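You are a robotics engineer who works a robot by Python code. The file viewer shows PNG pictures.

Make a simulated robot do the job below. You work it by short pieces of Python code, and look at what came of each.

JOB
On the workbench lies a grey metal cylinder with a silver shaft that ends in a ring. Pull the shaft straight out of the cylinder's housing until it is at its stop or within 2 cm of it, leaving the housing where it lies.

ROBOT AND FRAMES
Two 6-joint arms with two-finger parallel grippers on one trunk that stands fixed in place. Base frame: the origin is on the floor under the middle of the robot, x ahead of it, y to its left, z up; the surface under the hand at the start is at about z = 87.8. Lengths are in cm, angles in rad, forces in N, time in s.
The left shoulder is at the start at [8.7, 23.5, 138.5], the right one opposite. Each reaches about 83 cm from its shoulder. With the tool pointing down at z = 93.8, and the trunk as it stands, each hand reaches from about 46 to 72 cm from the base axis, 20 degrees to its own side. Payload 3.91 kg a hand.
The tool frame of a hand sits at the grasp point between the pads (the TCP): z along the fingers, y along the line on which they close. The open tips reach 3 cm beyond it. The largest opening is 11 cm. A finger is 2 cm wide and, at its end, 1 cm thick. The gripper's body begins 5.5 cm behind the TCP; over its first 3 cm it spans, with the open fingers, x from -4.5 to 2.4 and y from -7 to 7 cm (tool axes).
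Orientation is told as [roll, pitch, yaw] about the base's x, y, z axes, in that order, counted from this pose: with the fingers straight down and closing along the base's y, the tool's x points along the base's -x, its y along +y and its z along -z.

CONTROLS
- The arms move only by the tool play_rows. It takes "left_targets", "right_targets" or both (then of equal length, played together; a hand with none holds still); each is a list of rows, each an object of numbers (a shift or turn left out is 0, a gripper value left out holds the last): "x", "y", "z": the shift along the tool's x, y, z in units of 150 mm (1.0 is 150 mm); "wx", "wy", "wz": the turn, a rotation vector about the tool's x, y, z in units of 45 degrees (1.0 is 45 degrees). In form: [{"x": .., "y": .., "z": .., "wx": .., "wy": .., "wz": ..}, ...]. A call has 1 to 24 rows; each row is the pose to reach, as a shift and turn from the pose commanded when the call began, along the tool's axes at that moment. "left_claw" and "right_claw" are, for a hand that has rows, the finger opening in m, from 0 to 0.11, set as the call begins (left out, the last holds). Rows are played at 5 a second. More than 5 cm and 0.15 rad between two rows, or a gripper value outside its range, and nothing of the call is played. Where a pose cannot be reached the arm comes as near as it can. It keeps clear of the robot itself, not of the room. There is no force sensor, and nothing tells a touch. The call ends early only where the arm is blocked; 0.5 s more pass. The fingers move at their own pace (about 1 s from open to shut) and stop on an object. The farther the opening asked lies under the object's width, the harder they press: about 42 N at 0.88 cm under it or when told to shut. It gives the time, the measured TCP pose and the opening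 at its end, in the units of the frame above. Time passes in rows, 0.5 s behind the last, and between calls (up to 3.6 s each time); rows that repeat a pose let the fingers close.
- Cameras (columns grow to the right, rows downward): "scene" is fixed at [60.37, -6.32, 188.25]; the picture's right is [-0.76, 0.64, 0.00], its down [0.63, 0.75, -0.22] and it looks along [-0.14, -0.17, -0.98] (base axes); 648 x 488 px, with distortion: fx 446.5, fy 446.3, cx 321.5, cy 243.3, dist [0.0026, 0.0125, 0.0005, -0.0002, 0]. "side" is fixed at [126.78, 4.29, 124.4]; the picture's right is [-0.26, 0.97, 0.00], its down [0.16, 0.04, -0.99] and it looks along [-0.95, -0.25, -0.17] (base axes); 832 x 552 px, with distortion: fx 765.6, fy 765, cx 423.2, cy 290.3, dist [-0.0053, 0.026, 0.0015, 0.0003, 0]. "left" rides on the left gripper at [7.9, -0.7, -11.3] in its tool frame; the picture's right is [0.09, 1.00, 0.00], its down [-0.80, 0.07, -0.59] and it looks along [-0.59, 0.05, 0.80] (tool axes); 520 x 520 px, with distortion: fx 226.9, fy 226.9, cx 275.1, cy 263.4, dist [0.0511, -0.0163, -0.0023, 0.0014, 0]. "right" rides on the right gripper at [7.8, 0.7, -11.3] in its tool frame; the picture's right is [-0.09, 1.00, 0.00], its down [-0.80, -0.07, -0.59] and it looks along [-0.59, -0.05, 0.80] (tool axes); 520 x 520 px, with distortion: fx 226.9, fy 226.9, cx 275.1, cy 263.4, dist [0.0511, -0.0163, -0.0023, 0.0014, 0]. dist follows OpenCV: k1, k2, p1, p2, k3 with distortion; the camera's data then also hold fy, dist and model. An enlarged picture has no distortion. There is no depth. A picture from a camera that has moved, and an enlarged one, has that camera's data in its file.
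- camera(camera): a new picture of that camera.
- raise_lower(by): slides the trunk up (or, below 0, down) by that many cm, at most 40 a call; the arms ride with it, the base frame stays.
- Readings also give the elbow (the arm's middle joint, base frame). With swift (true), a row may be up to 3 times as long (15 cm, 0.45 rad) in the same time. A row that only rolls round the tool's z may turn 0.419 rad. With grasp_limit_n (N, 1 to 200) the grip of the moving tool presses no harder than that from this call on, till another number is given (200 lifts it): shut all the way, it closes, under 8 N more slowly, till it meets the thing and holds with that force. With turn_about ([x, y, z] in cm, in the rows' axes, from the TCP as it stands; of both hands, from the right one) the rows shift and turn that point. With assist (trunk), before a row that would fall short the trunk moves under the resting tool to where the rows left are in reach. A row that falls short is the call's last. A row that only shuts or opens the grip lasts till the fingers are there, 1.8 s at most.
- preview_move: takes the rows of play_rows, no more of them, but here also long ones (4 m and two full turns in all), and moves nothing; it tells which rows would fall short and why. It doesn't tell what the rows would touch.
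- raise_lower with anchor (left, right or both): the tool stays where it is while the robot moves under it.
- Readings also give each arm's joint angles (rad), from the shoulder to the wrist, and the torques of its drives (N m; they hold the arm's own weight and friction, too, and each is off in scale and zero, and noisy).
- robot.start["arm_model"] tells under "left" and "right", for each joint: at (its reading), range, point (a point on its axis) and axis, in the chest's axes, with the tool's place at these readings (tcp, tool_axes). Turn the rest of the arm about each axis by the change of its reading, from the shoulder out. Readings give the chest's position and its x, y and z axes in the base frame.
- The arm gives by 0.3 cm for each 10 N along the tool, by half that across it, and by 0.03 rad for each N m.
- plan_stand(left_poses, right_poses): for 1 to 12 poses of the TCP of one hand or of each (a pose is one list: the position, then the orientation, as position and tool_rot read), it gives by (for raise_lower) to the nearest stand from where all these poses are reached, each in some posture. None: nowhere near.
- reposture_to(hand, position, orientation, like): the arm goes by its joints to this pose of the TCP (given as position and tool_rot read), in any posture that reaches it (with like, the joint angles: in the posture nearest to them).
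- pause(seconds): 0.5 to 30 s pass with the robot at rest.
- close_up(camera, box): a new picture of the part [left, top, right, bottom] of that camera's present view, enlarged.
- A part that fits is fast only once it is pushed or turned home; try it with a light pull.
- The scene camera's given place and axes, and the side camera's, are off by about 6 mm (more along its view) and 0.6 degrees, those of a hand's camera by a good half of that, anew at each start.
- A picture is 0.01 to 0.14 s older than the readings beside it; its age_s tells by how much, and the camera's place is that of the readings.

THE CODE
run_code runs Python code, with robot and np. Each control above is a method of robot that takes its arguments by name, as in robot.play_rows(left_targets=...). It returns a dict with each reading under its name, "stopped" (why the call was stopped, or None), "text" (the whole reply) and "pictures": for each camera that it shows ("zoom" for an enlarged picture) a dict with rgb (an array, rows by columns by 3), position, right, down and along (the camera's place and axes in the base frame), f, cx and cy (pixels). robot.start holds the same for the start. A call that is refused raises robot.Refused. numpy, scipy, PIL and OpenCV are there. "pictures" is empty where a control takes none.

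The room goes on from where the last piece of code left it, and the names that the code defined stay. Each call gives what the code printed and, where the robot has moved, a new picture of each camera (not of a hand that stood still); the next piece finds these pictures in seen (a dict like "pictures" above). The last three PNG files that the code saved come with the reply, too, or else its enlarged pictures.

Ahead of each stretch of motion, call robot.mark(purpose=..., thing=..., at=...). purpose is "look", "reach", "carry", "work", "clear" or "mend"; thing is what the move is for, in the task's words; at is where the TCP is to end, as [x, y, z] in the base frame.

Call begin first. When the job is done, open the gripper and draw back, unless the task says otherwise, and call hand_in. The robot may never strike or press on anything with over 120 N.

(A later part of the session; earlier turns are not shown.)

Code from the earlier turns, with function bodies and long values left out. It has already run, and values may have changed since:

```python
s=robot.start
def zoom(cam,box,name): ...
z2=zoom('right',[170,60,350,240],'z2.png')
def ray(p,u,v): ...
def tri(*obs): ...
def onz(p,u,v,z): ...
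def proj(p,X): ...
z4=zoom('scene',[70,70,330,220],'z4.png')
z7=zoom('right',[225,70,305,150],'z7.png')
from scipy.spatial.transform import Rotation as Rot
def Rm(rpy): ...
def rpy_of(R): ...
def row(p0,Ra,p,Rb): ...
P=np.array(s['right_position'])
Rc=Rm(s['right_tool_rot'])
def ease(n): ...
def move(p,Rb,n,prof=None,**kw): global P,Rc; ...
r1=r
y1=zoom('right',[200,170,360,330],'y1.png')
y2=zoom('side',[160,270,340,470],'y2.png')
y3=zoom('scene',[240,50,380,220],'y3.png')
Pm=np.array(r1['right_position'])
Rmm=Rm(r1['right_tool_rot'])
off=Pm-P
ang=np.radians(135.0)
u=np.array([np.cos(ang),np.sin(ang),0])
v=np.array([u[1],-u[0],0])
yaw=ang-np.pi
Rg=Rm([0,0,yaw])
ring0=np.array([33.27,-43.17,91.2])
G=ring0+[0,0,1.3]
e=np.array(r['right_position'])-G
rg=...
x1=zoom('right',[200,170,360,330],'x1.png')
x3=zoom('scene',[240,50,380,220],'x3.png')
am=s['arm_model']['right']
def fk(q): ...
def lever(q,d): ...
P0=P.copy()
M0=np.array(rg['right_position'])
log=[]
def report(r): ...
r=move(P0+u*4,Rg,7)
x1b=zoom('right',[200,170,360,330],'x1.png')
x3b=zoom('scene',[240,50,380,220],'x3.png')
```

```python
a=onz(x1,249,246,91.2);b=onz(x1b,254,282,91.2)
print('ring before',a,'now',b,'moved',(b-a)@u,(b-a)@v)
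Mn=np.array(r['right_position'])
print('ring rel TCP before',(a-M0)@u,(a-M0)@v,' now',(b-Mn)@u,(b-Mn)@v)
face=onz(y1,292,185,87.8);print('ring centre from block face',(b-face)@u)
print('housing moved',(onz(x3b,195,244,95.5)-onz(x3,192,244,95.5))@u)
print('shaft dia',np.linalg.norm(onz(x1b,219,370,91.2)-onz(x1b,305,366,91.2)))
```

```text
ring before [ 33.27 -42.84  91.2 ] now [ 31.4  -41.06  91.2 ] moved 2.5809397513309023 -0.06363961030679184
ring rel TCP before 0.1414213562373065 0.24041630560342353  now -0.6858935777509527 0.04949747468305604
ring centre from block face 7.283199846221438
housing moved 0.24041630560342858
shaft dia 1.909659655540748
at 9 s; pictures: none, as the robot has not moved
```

```python
robot.mark(purpose='mend',thing='shaft just behind its ring',at=list(M0-0.2*u))
r=move(P0-0.2*u,Rg,7,prof=[0.04,0.12,0.28,0.55,0.8,0.95,1.0],right_claw=0.047);report(r)
w1=zoom('right',[200,150,360,310],'x1.png')
w2=zoom('side',[160,270,340,470],'x2.png')
```

```text
{'stopped': None, 'time': 10.4, 'right_position': [33.27, -43.18, 92.38], 'right_tool_rot': [0.006, -0.003, -0.783], 'right_gripper_width': 4.73, 'right_joint angles': [-0.18, 0.693, 0.0, 1.862, 0.684, -1.616, 0.925], 'right_joint torques': [4.15, 10.53, 0.43, 4.35, 0.27, -0.03, 0.2], 'chest position': [0.4, -0.15, 138.35]}
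cmd -0.20 meas -0.10 lag -0.10 side 0.00 z 0.16 tilt -0.0030 Fwrist 0.2 width 4.73 lever [-0.32 -0.3   0.    0.04  0.16 -0.12  0.  ]
x1.png {'position': array([ 28.18, -37.  , 103.76]), 'right': array([0.7662, 0.6426, 0.0053]), 'down': array([ 0.514 , -0.6179,  0.5948]), 'along': array([ 0.3856, -0.4531, -0.8038]), 'f': 742.4, 'cx': 244.6, 'cy': 366.6, 'age_s': 0.044, 'rgb': (520, 520, 3)}
x2.png {'position': array([126.78,   4.29, 124.4 ]), 'right': array([-0.2555,  0.9668,  0.    ]), 'down': array([ 0.1647,  0.0435, -0.9854]), 'along': array([-0.9527, -0.2518, -0.1704]), 'f': 2104.6, 'cx': 892.2, 'cy': 56.2, 'age_s': 0.092, 'rgb': (550, 832, 3)}
at 10 s; pictures: scene, right, side, x1.png, x2.png
```

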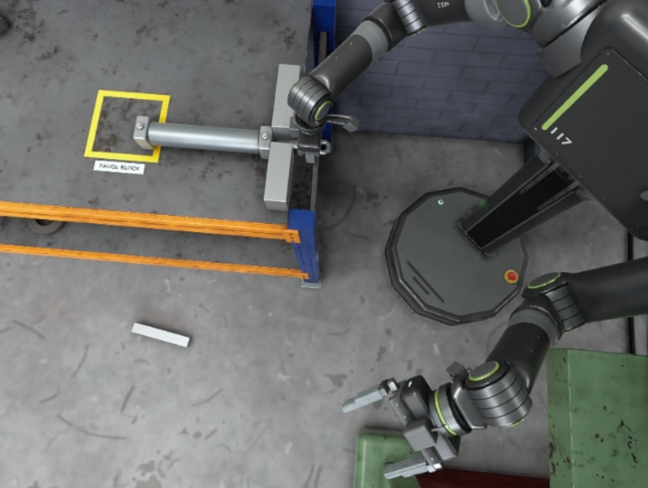

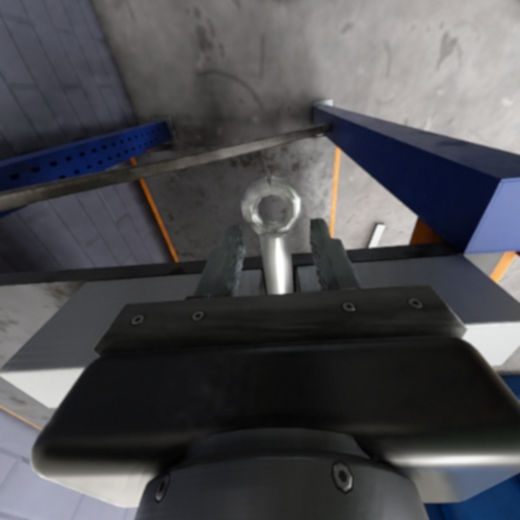

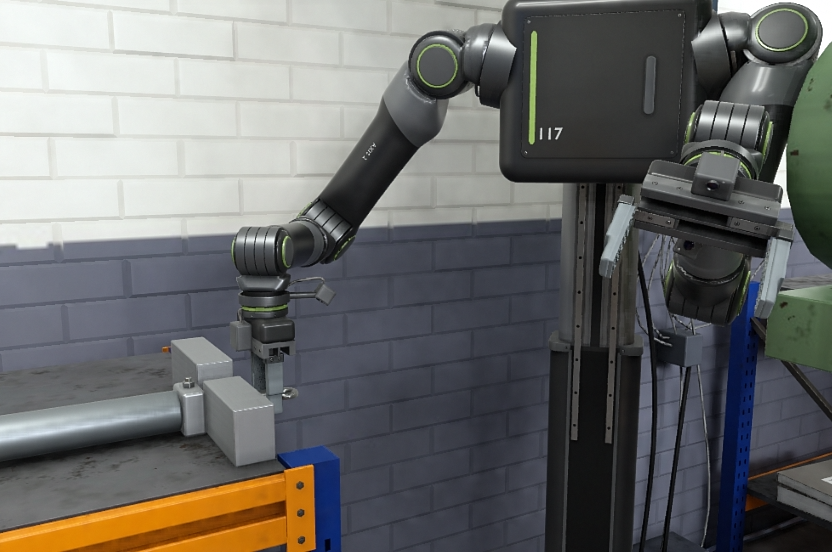

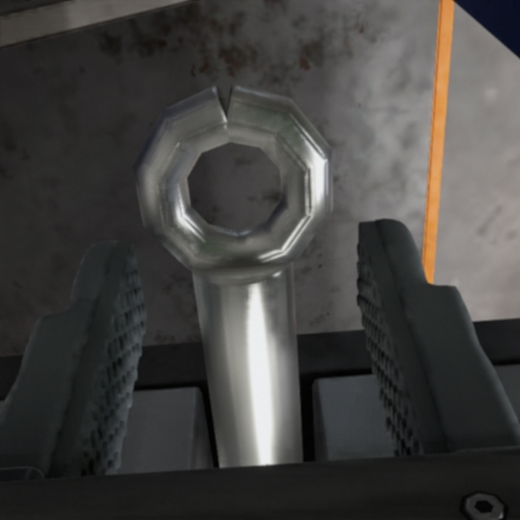

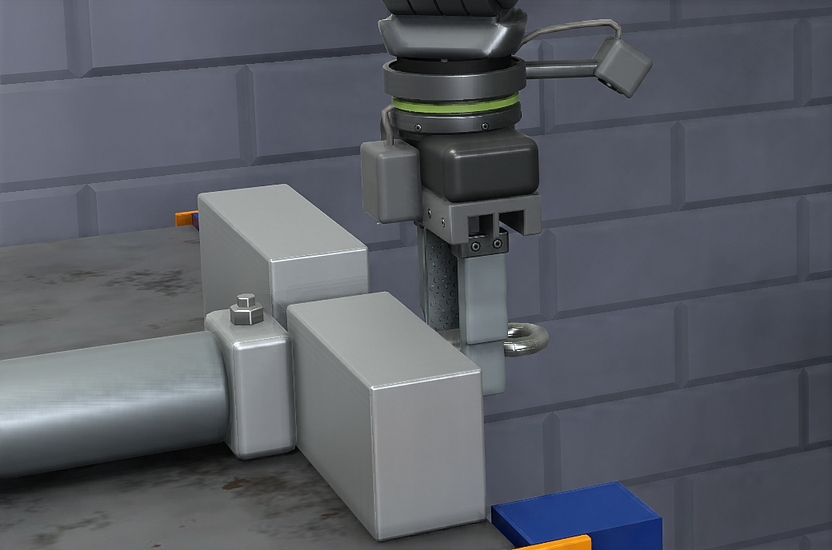

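```python
c=onz(w1,235,185,91.2);print('ring centre ahead of TCP',(c-np.array(r['right_position']))@u)
r=move(P,Rc,1,right_claw=0.0,grasp_limit_n=40);report(r)
def trap(n):
    w=np.ones(n);w[0]=0.45;w[-1]=0.45
    return np.cumsum(w)/w.sum()
if 1.4<r['right_gripper_width']<2.4:
    robot.mark(purpose='work',thing='shaft of the cylinder',at=list(M0+u*20))
    r=move(P0+u*7,Rg,14,prof=trap(14));report(r)
w1=zoom('right',[200,150,360,310],'x1.png')
w2=zoom('side',[160,270,400,470],'x2.png')
w3=zoom('scene',[120,60,400,220],'x3.png')
```

```text
ring centre ahead of TCP 2.7294321753800754
{'stopped': None, 'time': 11.3, 'right_position': [33.37, -43.2, 92.25], 'right_tool_rot': [0.004, 0.002, -0.787], 'right_gripper_width': 1.93, 'right_joint angles': [-0.178, 0.695, 0.0, 1.861, 0.688, -1.616, 0.925], 'right_joint torques': [4.31, 9.91, -0.03, 4.77, 0.53, -0.12, 0.19], 'chest position': [0.43, -0.19, 138.35]}
cmd -0.20 meas -0.18 lag -0.02 side 0.06 z 0.03 tilt 0.0020 Fwrist 1.5 width 1.93 lever [-0.32 -0.3   0.    0.05  0.16 -0.12  0.  ]
{'stopped': None, 'time': 14.5, 'right_position': [28.63, -38.49, 92.3], 'right_tool_rot': [0.002, -0.008, -0.785], 'right_gripper_width': 1.93, 'right_joint angles': [-0.304, 0.574, 0.0, 2.054, 0.552, -1.677, 0.969], 'right_joint torques': [-0.6, 4.4, -0.09, 4.72, 2.89, -0.56, 0.15], 'chest position': [0.49, -0.38, 138.23]}
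cmd 7.00 meas 6.50 lag 0.50 side 0.04 z 0.08 tilt -0.0080 Fwrist 12.5 width 1.93 lever [-0.32 -0.28  0.    0.03  0.16 -0.11  0.  ]
x1.png {'position': array([ 23.54, -32.35, 103.59]), 'right': array([0.7658, 0.6431, 0.0021]), 'down': array([ 0.5134, -0.6134,  0.6001]), 'along': array([ 0.3872, -0.4585, -0.7998]), 'f': 742.4, 'cx': 244.6, 'cy': 366.6, 'age_s': 0.027, 'rgb': (520, 520, 3)}
x2.png {'position': array([126.78,   4.29, 124.4 ]), 'right': array([-0.2555,  0.9668,  0.    ]), 'down': array([ 0.1647,  0.0435, -0.9854]), 'along': array([-0.9527, -0.2518, -0.1704]), 'f': 2104.6, 'cx': 809.7, 'cy': 56.2, 'age_s': 0.076, 'rgb': (550, 832, 3)}
x3.png {'position': array([ 60.37,  -6.32, 188.25]), 'right': array([-0.7647,  0.6443,  0.    ]), 'down': array([ 0.6287,  0.7461, -0.2193]), 'along': array([-0.1413, -0.1677, -0.9757]), 'f': 1034.1, 'cx': 466.0, 'cy': 482.9, 'age_s': 0.086, 'rgb': (488, 648, 3)}
at 14 s; pictures: scene, right, side, x1.png, x2.png, x3.png
```

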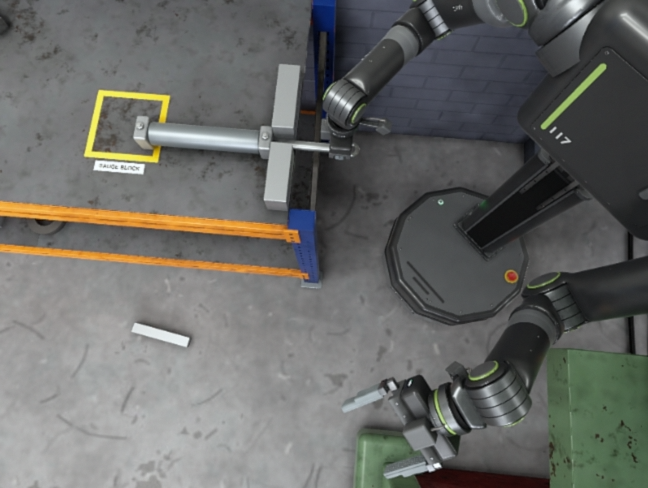

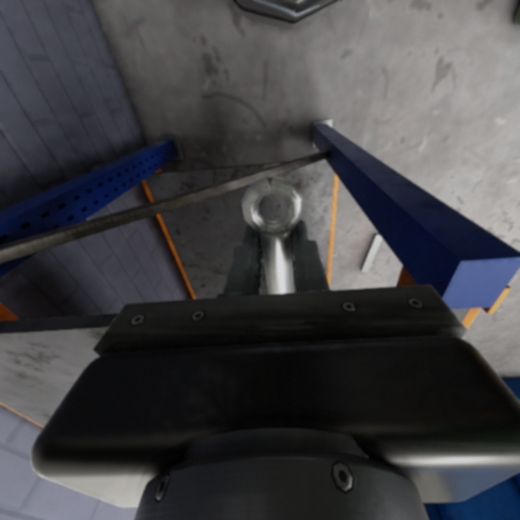

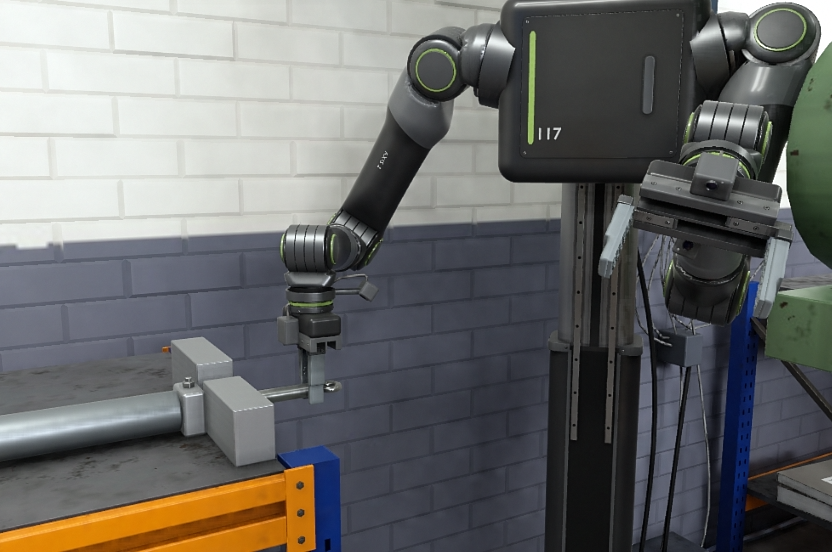

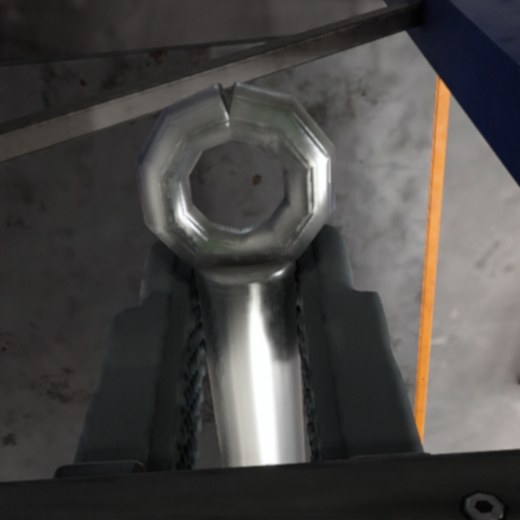

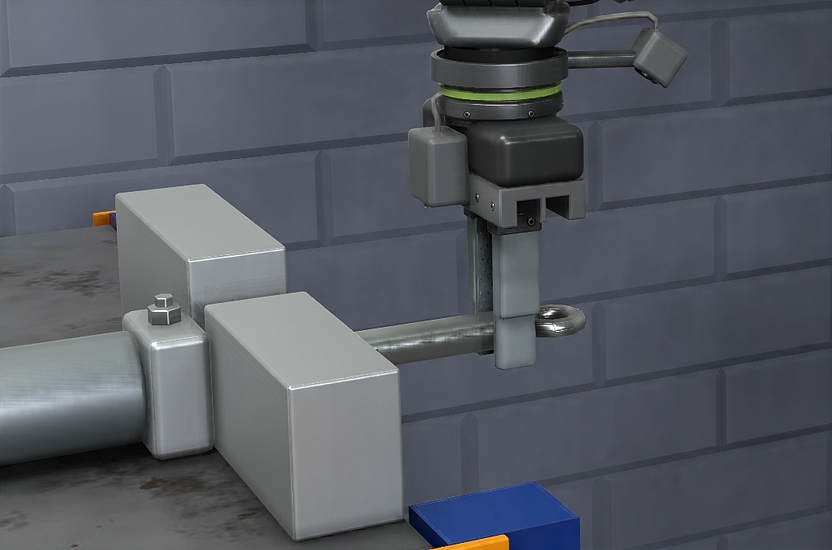

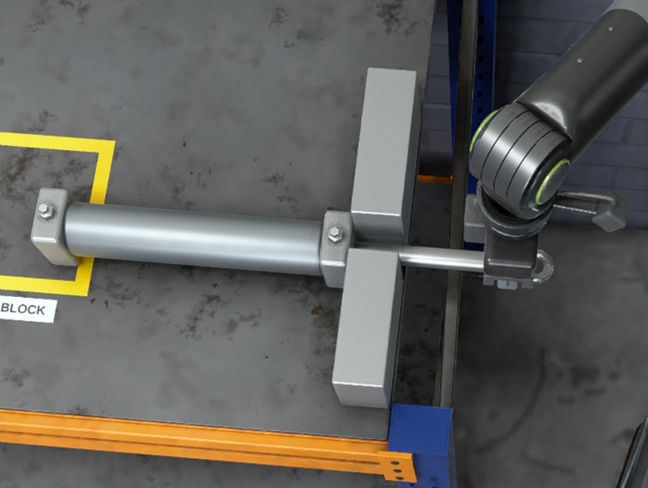

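```python
for d in (10,12.5,15,17,19,21,23):
    n=6 if d-(P-P0)@u>2.2 else 5
    r=move(P0+u*d,Rg,n,prof=trap(n));lag,F=report(r)
    if r['stopped'] or lag>0.85 or F>21 or not 1.6<r['right_gripper_width']<2.15: break
w1=zoom('right',[200,150,360,310],'x1.png')
w2=zoom('side',[160,270,480,470],'x2.png')
w3=zoom('scene',[120,50,440,220],'x3.png')
```

```text
{'stopped': None, 'time': 16.1, 'right_position': [26.48, -36.29, 92.39], 'right_tool_rot': [0.0, -0.01, -0.785], 'right_gripper_width': 1.93, 'right_joint angles': [-0.361, 0.503, 0.0, 2.129, 0.478, -1.703, 0.96], 'right_joint torques': [-1.68, 3.58, -0.02, 5.86, 2.53, -1.22, 0.14], 'chest position': [0.54, -0.4, 138.31]}
cmd 10.00 meas 9.57 lag 0.43 side 0.07 z 0.17 tilt -0.0100 Fwrist 12.9 width 1.93 lever [-0.32 -0.27  0.    0.01  0.16 -0.11  0.  ]
{'stopped': None, 'time': 17.8, 'right_position': [25.28, -34.58, 92.41], 'right_tool_rot': [0.002, -0.02, -0.789], 'right_gripper_width': 1.94, 'right_joint angles': [-0.4, 0.428, 0.0, 2.182, 0.398, -1.724, 0.937], 'right_joint torques': [-6.82, 0.74, -0.2, 5.07, 3.83, -2.55, -0.05], 'chest position': [0.68, -0.52, 138.4]}
cmd 12.50 meas 11.63 lag 0.87 side 0.43 z 0.19 tilt -0.0200 Fwrist 22.2 width 1.94 lever [-0.32 -0.26  0.   -0.01  0.16 -0.12  0.  ]
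x1.png {'position': array([ 20.12, -28.39, 103.47]), 'right': array([0.771 , 0.6369, 0.0034]), 'down': array([ 0.5025, -0.6116,  0.6111]), 'along': array([ 0.3913, -0.4694, -0.7916]), 'f': 742.4, 'cx': 244.6, 'cy': 366.6, 'age_s': 0.041, 'rgb': (520, 520, 3)}
x2.png {'position': array([126.78,   4.29, 124.4 ]), 'right': array([-0.2555,  0.9668,  0.    ]), 'down': array([ 0.1647,  0.0435, -0.9854]), 'along': array([-0.9527, -0.2518, -0.1704]), 'f': 1989.7, 'cx': 684.2, 'cy': 68.2, 'age_s': 0.057, 'rgb': (550, 832, 3)}
x3.png {'position': array([ 60.37,  -6.32, 188.25]), 'right': array([-0.7647,  0.6443,  0.    ]), 'down': array([ 0.6287,  0.7461, -0.2193]), 'along': array([-0.1413, -0.1677, -0.9757]), 'f': 904.7, 'cx': 407.7, 'cy': 463.1, 'age_s': 0.067, 'rgb': (488, 648, 3)}
at 18 s; pictures: scene, right, side, x1.png, x2.png, x3.png
```

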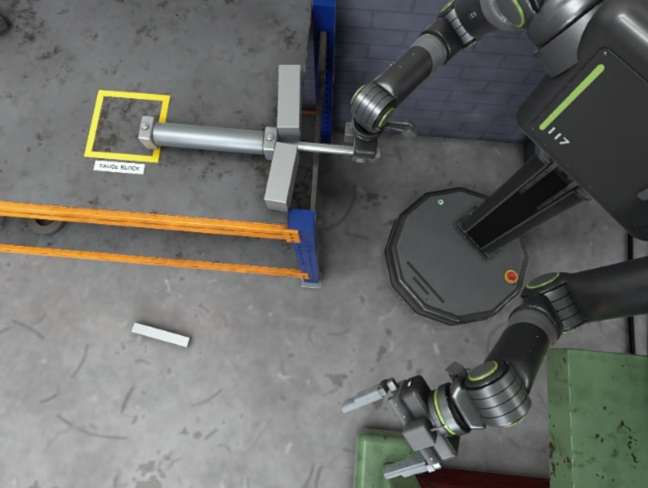

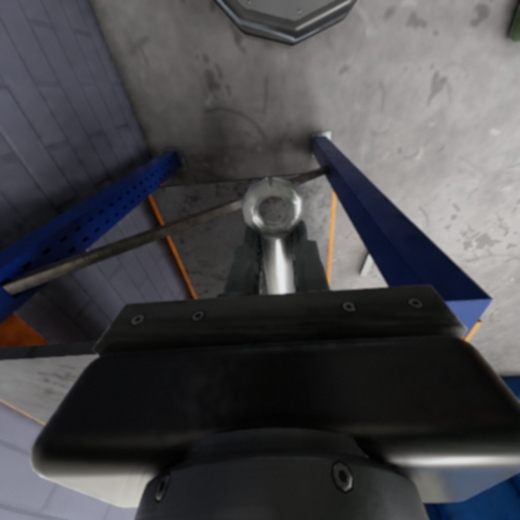

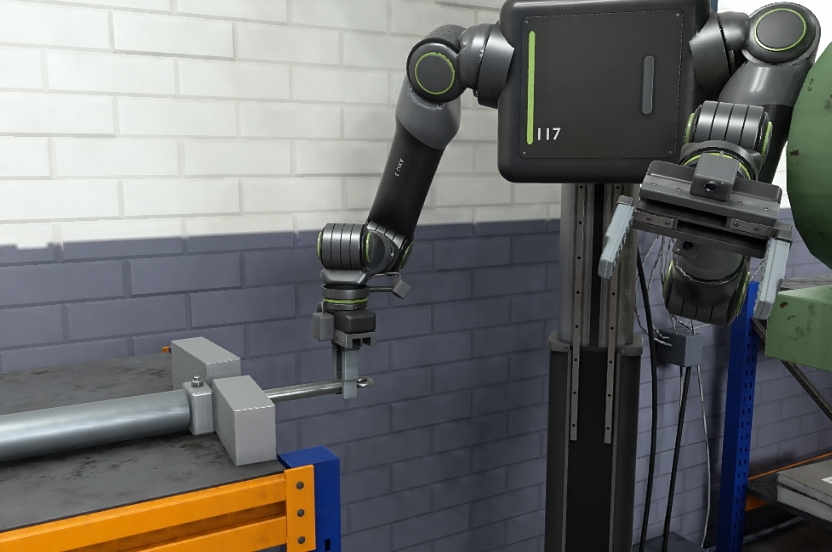

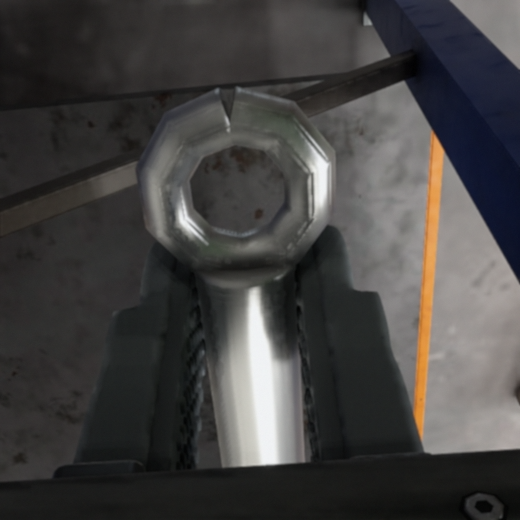

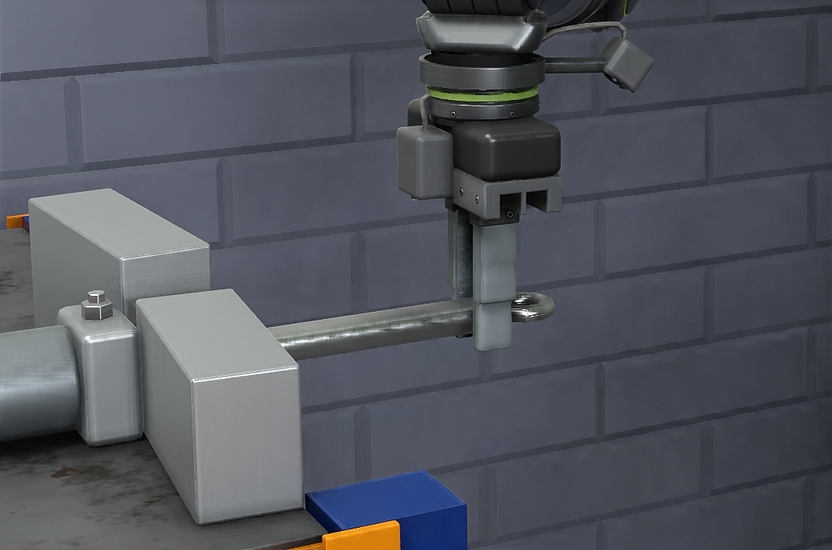

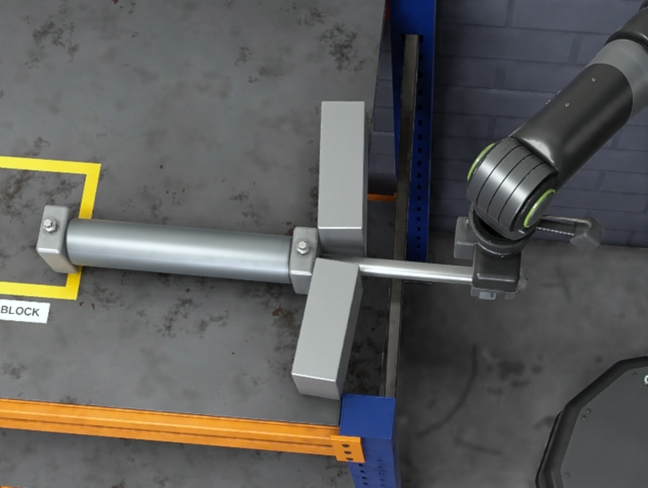

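```python
rs=r
print('rear bolt',onz(z4,170,195,95.5),onz(w3,49,224,95.5))
print('front bolt',onz(z4,483,218,95.5),onz(w3,302,246,95.5))
for nm,a,b in (('rear',onz(z4,170,195,95.5),onz(w3,49,224,95.5)),('front',onz(z4,483,218,95.5),onz(w3,302,246,95.5))):
    print(nm,(b-a)@u,(b-a)@v)
c=onz(w1,237,186,91.3);print('ring',c,(c-onz(x1,249,246,91.2))@u)
def blk(p,pts,z):
    X=np.array([onz(p,a,b,z) for a,b in pts]);d=(X[3]+X[2]-X[0]-X[1])
    return X.mean(0).round(2),round(float(np.degrees(np.arctan2(d[1],d[0]))),1),np.linalg.norm(X[0]-X[1]).round(1),(np.linalg.norm(d)/2).round(1)
print('A',blk(x3,[(211,264),(272,266),(192,429),(255,433)],95.2),blk(w3,[(315,258),(358,264),(292,374),(336,380)],95.2))
print('B',blk(x3,[(235,40),(294,43),(215,218),(276,221)],96.5),blk(w3,[(321,101),(364,101),(318,227),(362,228)],96.5))
for nm,pos in (('housing',[45,-54,93]),('blockA',[43,-41,97]),('shaft',[25,-34.6,92.3])):
    for o in ([0,0,-0.785],[-0.8,0,0],[-0.8,-0.5,0],[0,-1.0,-0.785],[0,-1.2,-1.1],[0,-0.6,-1.0]):
        print(nm,o,robot.plan_stand(left_poses=[pos+o])['text'])
k1=zoom('scene',[235,55,395,220],'k1.png')
k2=zoom('scene',[80,80,200,180],'k2.png')
k3=zoom('side',[140,320,400,490],'k3.png')
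```

```text
rear bolt [ 60.96 -69.82  95.5 ] [ 59.94 -69.01  95.5 ]
front bolt [ 40.68 -49.78  95.5 ] [ 39.99 -48.72  95.5 ]
rear 1.2940054095713758 -0.1484924240491857
front 1.2374368670764582 0.2616295090390257
ring [ 23.5  -32.62  91.3 ] 14.135064555919092
A (array([ 43.64, -41.07,  95.2 ]), 45.3, np.float64(4.8), np.float64(13.7)) (array([ 43.31, -40.54,  95.2 ]), 40.6, np.float64(4.8), np.float64(13.7))
B (array([ 30.96, -53.74,  96.5 ]), 45.4, np.float64(4.8), np.float64(15.7)) (array([ 30.54, -53.3 ,  96.5 ]), 49.8, np.float64(4.9), np.float64(15.7))
housing [0, 0, -0.785] by: None
housing [-0.8, 0, 0] by: None
housing [-0.8, -0.5, 0] by: None
housing [0, -1.0, -0.785] by: None
housing [0, -1.2, -1.1] by: None
housing [0, -0.6, -1.0] by: None
blockA [0, 0, -0.785] by: None
blockA [-0.8, 0, 0] by: None
blockA [-0.8, -0.5, 0] by: None
blockA [0, -1.0, -0.785] by: None
blockA [0, -1.2, -1.1] by: None
blockA [0, -0.6, -1.0] by: None
shaft [0, 0, -0.785] by: None
shaft [-0.8, 0, 0] by: None
shaft [-0.8, -0.5, 0] by: None
shaft [0, -1.0, -0.785] by: None
shaft [0, -1.2, -1.1] by: None
shaft [0, -0.6, -1.0] by: None
k1.png {'position': array([ 60.37,  -6.32, 188.25]), 'right': array([-0.7647,  0.6443,  0.    ]), 'down': array([ 0.6287,  0.7461, -0.2193]), 'along': array([-0.1413, -0.1677, -0.9757]), 'f': 1318.8, 'cx': 343.1, 'cy': 556.2, 'age_s': 0.067, 'rgb': (488, 648, 3)}
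k2.png {'position': array([ 60.37,  -6.32, 188.25]), 'right': array([-0.7647,  0.6443,  0.    ]), 'down': array([ 0.6287,  0.7461, -0.2193]), 'along': array([-0.1413, -0.1677, -0.9757]), 'f': 2176.6, 'cx': 1207.0, 'cy': 795.9, 'age_s': 0.067, 'rgb': (488, 648, 3)}
k3.png {'position': array([126.78,   4.29, 124.4 ]), 'right': array([-0.2555,  0.9668,  0.    ]), 'down': array([ 0.1647,  0.0435, -0.9854]), 'along': array([-0.9527, -0.2518, -0.1704]), 'f': 2449.0, 'cx': 906.1, 'cy': -91.6, 'age_s': 0.057, 'rgb': (550, 832, 3)}
at 18 s; pictures: scene, side, k1.png, k2.png, k3.png
```

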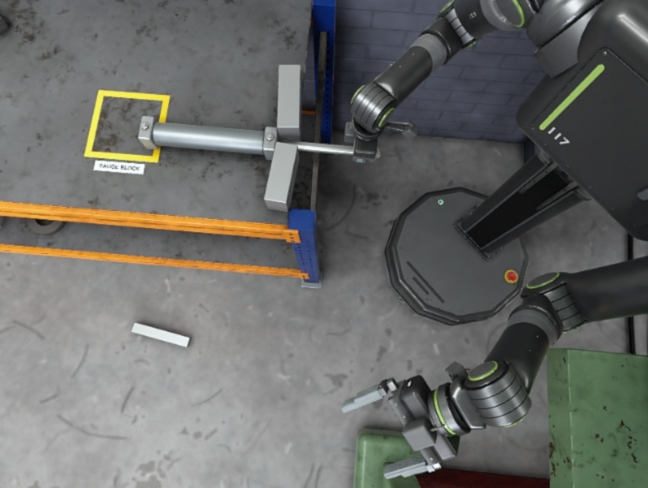

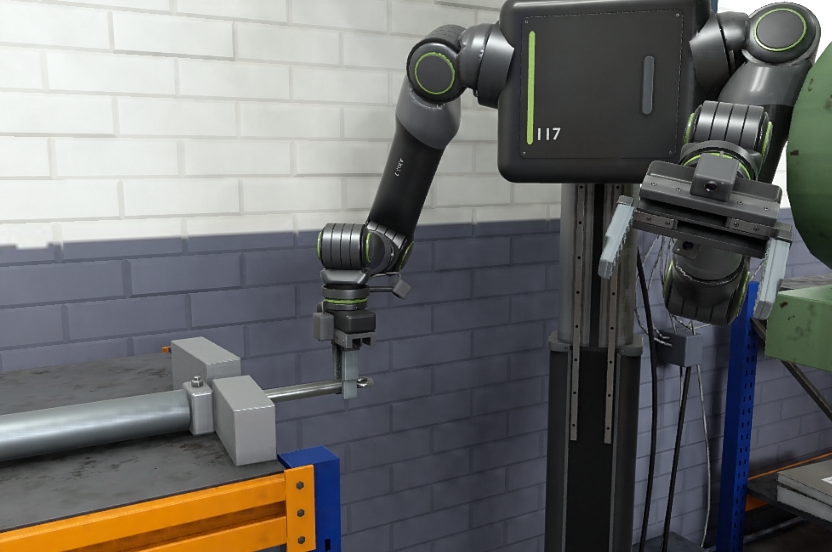

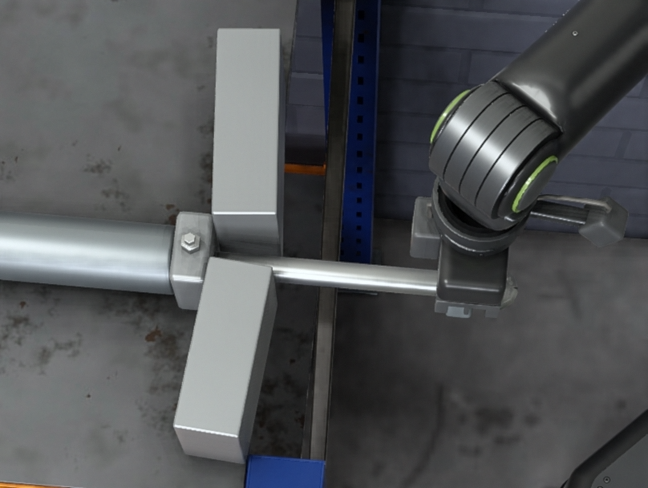

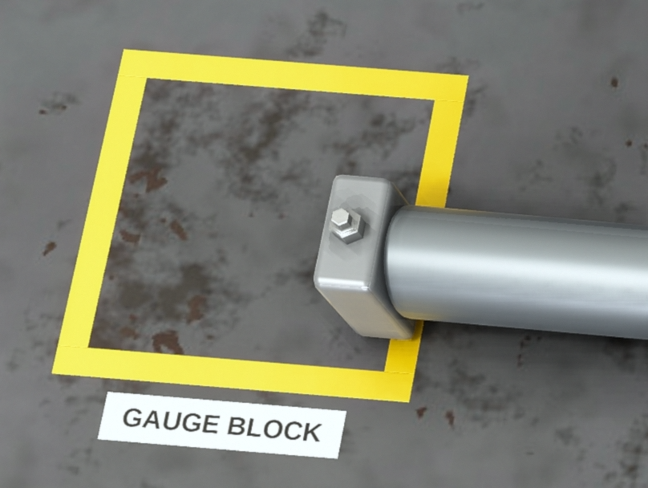

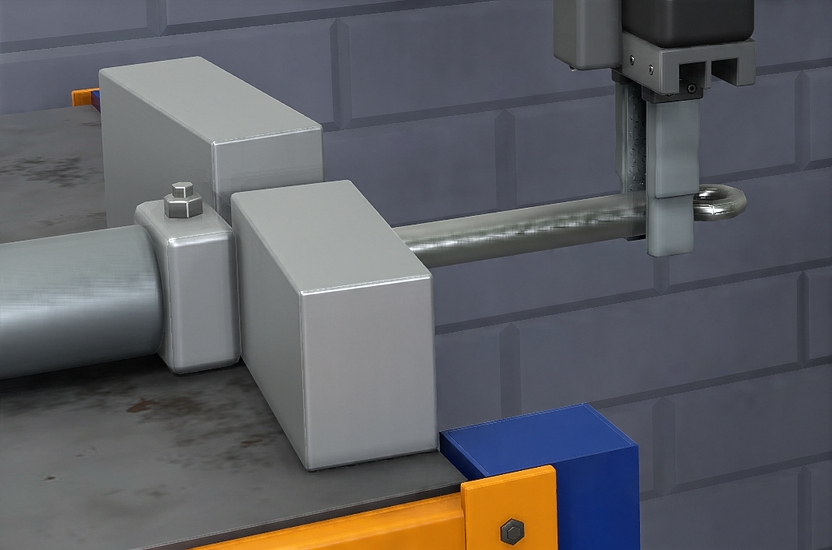

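```python
robot.mark(purpose='mend',thing='housing of the cylinder, back to where it lay',at=list(M0+u*10.55))
r=move(P0+u*10.2,Rg,7,prof=trap(7));report(r)
m1=zoom('right',[200,150,360,310],'x1.png')
m3=zoom('scene',[120,50,440,220],'x3.png')
m2=zoom('side',[140,320,400,490],'x2.png')
c2=onz(m1,237,186,91.3);print('ring (if unslipped)',(c2-onz(x1,249,246,91.2))@u)
```

```text
{'stopped': None, 'time': 19.5, 'right_position': [25.99, -35.67, 92.42], 'right_tool_rot': [0.002, 0.007, -0.787], 'right_gripper_width': 1.93, 'right_joint angles': [-0.365, 0.492, 0.0, 2.131, 0.487, -1.716, 0.96], 'right_joint torques': [4.07, 9.03, -0.43, 4.57, -0.86, 0.4, 0.13], 'chest position': [0.31, -0.2, 138.25]}
cmd 10.20 meas 10.36 lag -0.16 side 0.16 z 0.20 tilt 0.0070 Fwrist -5.7 width 1.93 lever [-0.32 -0.27  0.    0.01  0.16 -0.12  0.  ]
x1.png {'position': array([ 20.89, -29.55, 103.8 ]), 'right': array([0.7683, 0.6402, 0.0009]), 'down': array([ 0.5177, -0.6221,  0.5874]), 'along': array([ 0.3766, -0.4507, -0.8093]), 'f': 742.4, 'cx': 244.6, 'cy': 366.6, 'age_s': 0.015, 'rgb': (520, 520, 3)}
x3.png {'position': array([ 60.37,  -6.32, 188.25]), 'right': array([-0.7647,  0.6443,  0.    ]), 'down': array([ 0.6287,  0.7461, -0.2193]), 'along': array([-0.1413, -0.1677, -0.9757]), 'f': 904.7, 'cx': 407.7, 'cy': 463.1, 'age_s': 0.107, 'rgb': (488, 648, 3)}
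x2.png {'position': array([126.78,   4.29, 124.4 ]), 'right': array([-0.2555,  0.9668,  0.    ]), 'down': array([ 0.1647,  0.0435, -0.9854]), 'along': array([-0.9527, -0.2518, -0.1704]), 'f': 2449.0, 'cx': 906.1, 'cy': -91.6, 'age_s': 0.097, 'rgb': (550, 832, 3)}
ring (if unslipped) 13.053191180703672
at 19 s; pictures: scene, right, side, x1.png, x3.png, x2.png
```

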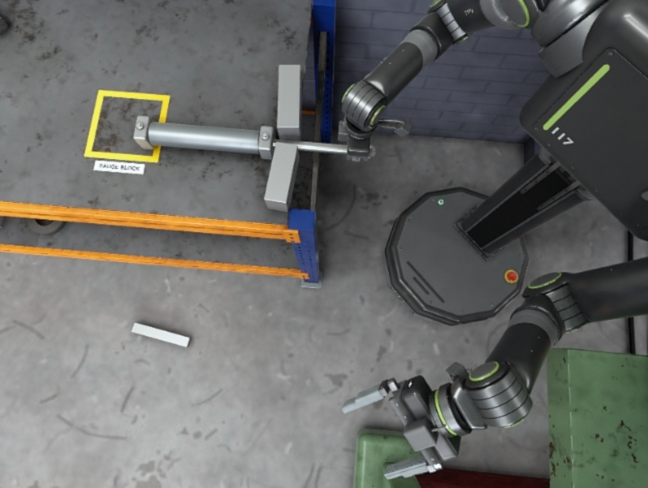

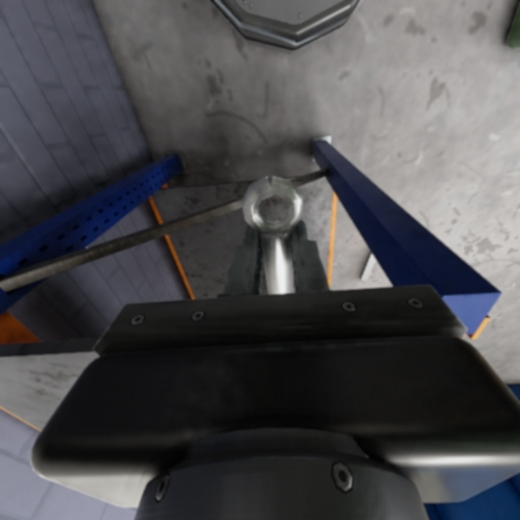

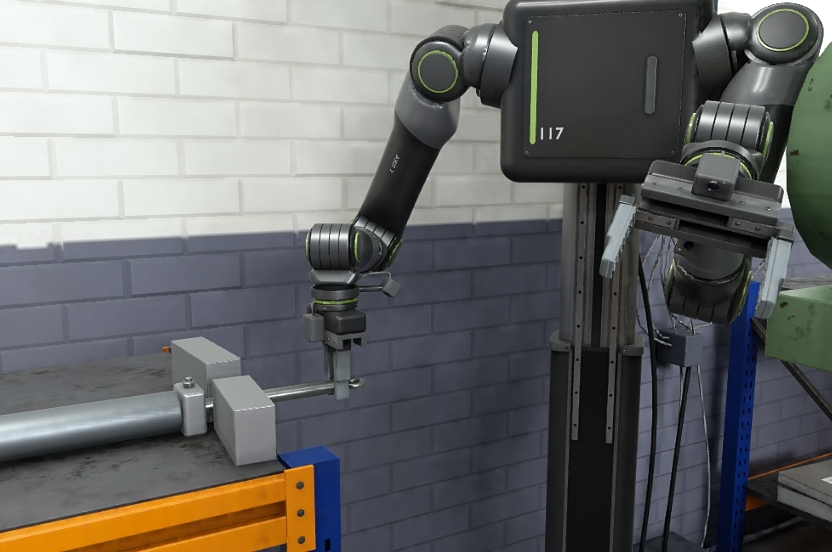

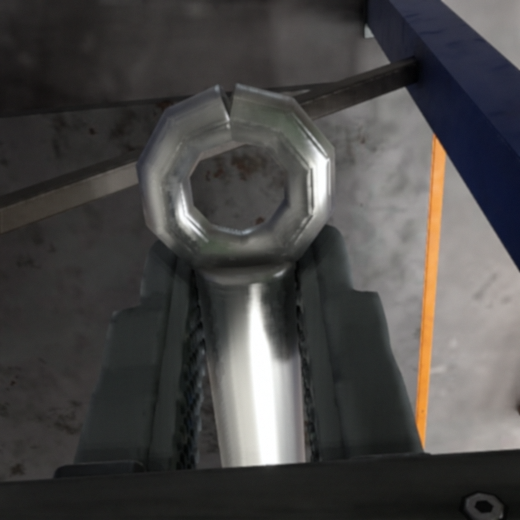

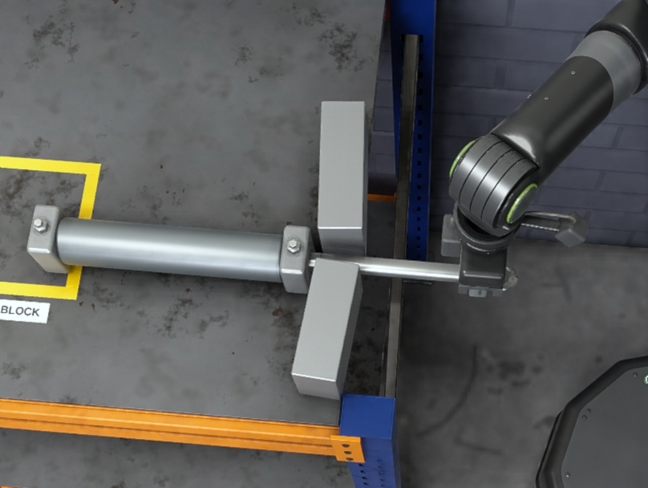

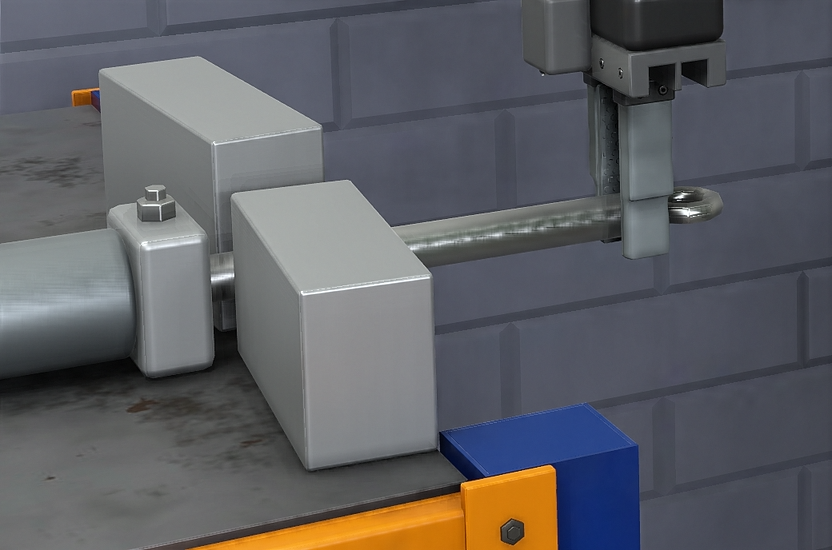

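```python
for nm,a,b in (('rear',onz(z4,170,195,95.5),onz(m3,39,223,95.5)),('front',onz(z4,483,218,95.5),onz(m3,293,244,95.5))):
    print(nm,(b-a)@u,(b-a)@v)
end=P+np.array([0,0,14.0])
print(robot.preview_move(right_targets=[row(P,Rc,P+(end-P)*t,Rc) for t in (0.3,0.6,1)])['text'])
robot.mark(purpose='clear',thing='shaft of the cylinder',at=list(end))
r=move(end,Rg,11,prof=[0,0,0]+list(ease(8)),right_claw=0.08)
f3=zoom('scene',[120,50,440,220],'x3.png')
f2=zoom('side',[140,320,400,490],'x2.png')
f1=zoom('right',[190,130,370,310],'x1.png')
```

```text
rear 0.16263455967290372 -0.17677669529664192
front 0.21213203435596226 0.09899494936611704
every row is in reach
{'stopped': None, 'time': 22.9, 'right_position': [25.98, -35.68, 106.51], 'right_tool_rot': [0.004, -0.005, -0.788], 'right_gripper_width': 8.02, 'right_joint angles': [-0.253, 0.932, 0.0, 2.48, 0.956, -1.874, 1.454], 'right_joint torques': [3.24, 10.88, 0.13, 3.42, 0.3, -0.01, 0.13], 'chest position': [0.42, -0.2, 138.36]}
x3.png {'position': array([ 60.37,  -6.32, 188.25]), 'right': array([-0.7647,  0.6443,  0.    ]), 'down': array([ 0.6287,  0.7461, -0.2193]), 'along': array([-0.1413, -0.1677, -0.9757]), 'f': 904.7, 'cx': 407.7, 'cy': 463.1, 'age_s': 0.105, 'rgb': (488, 648, 3)}
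x2.png {'position': array([126.78,   4.29, 124.4 ]), 'right': array([-0.2555,  0.9668,  0.    ]), 'down': array([ 0.1647,  0.0435, -0.9854]), 'along': array([-0.9527, -0.2518, -0.1704]), 'f': 2449.0, 'cx': 906.1, 'cy': -91.6, 'age_s': 0.094, 'rgb': (550, 832, 3)}
x1.png {'position': array([ 21.08, -29.57, 117.7 ]), 'right': array([0.7684, 0.64  , 0.0035]), 'down': array([ 0.5117, -0.6178,  0.597 ]), 'along': array([ 0.3842, -0.4569, -0.8022]), 'f': 661.2, 'cx': 246.3, 'cy': 382.8, 'age_s': 0.046, 'rgb': (520, 520, 3)}
at 23 s; pictures: scene, right, side, x3.png, x2.png, x1.png
```

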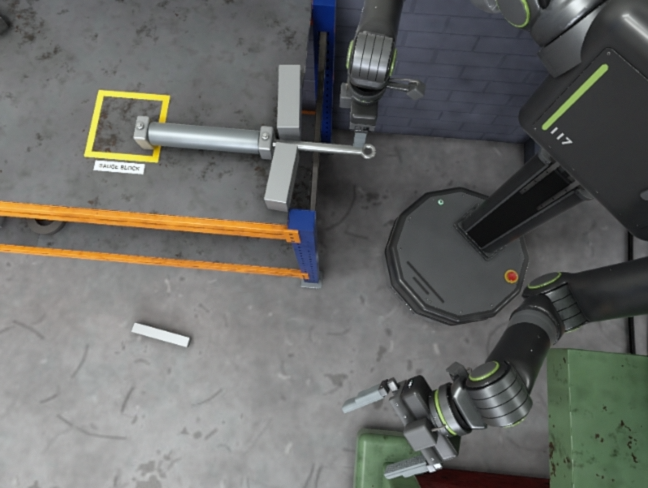

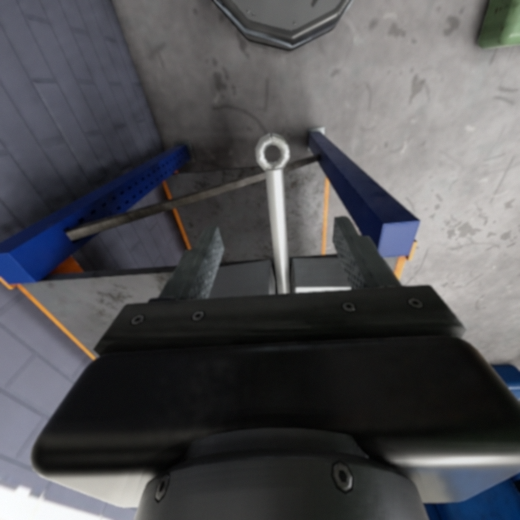

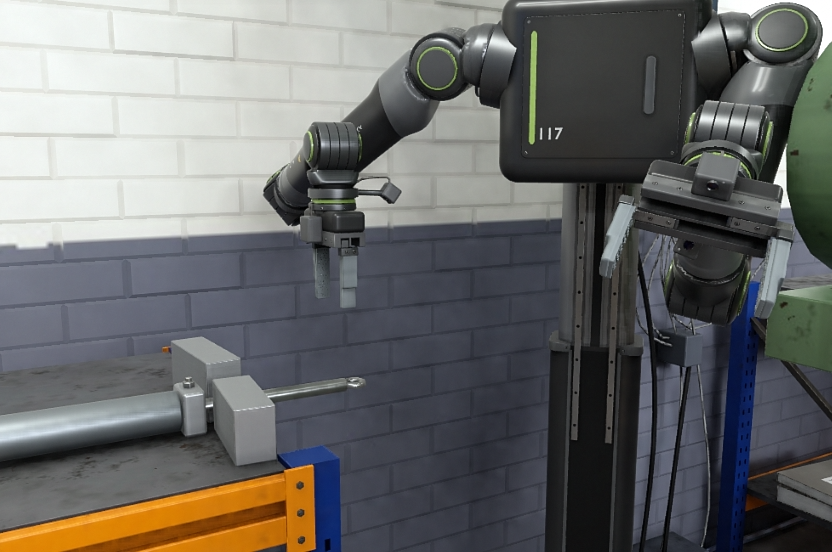

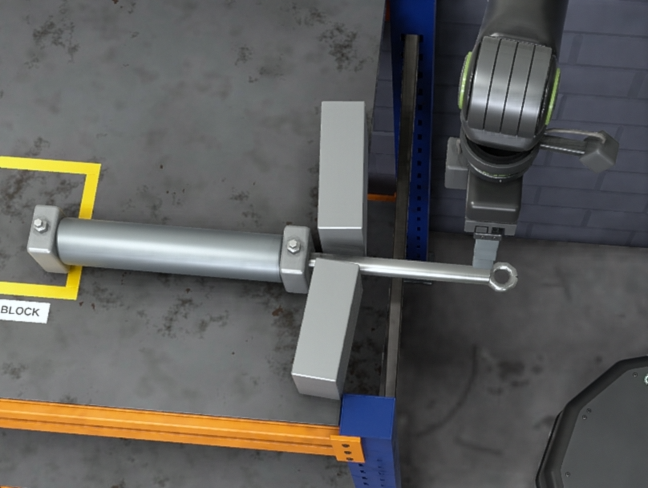

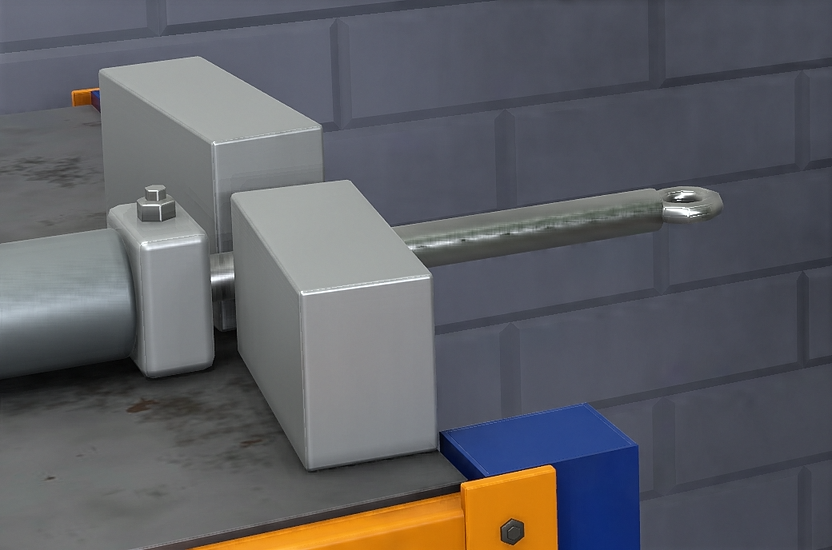

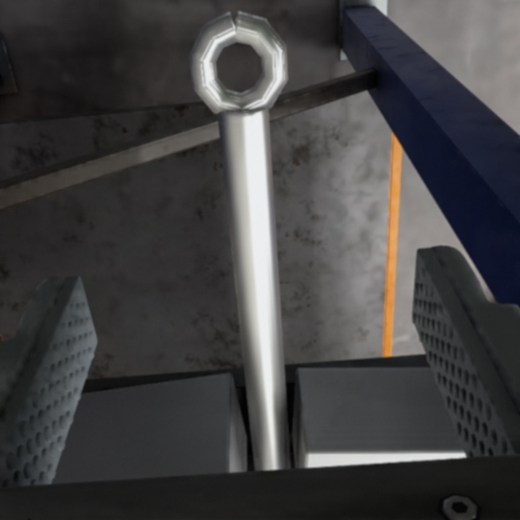

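```python
d0=(onz(z4,604,246,91.2)-onz(z4,483,218,95.5))@u
d1=(onz(f3,503,276,91.2)-onz(f3,293,244,95.5))@u
print('extension by scene camera',d1-d0)
print('ring travel by hand camera',(onz(f1,239,65,91.2)-onz(y1,241,109,91.2))@u)
```

```text
extension by scene camera 12.954196231337553
ring travel by hand camera 13.17339933350538
at 23 s; pictures: none, as the robot has not moved
```

Request:
hand_in()

```text
Handed in.
```

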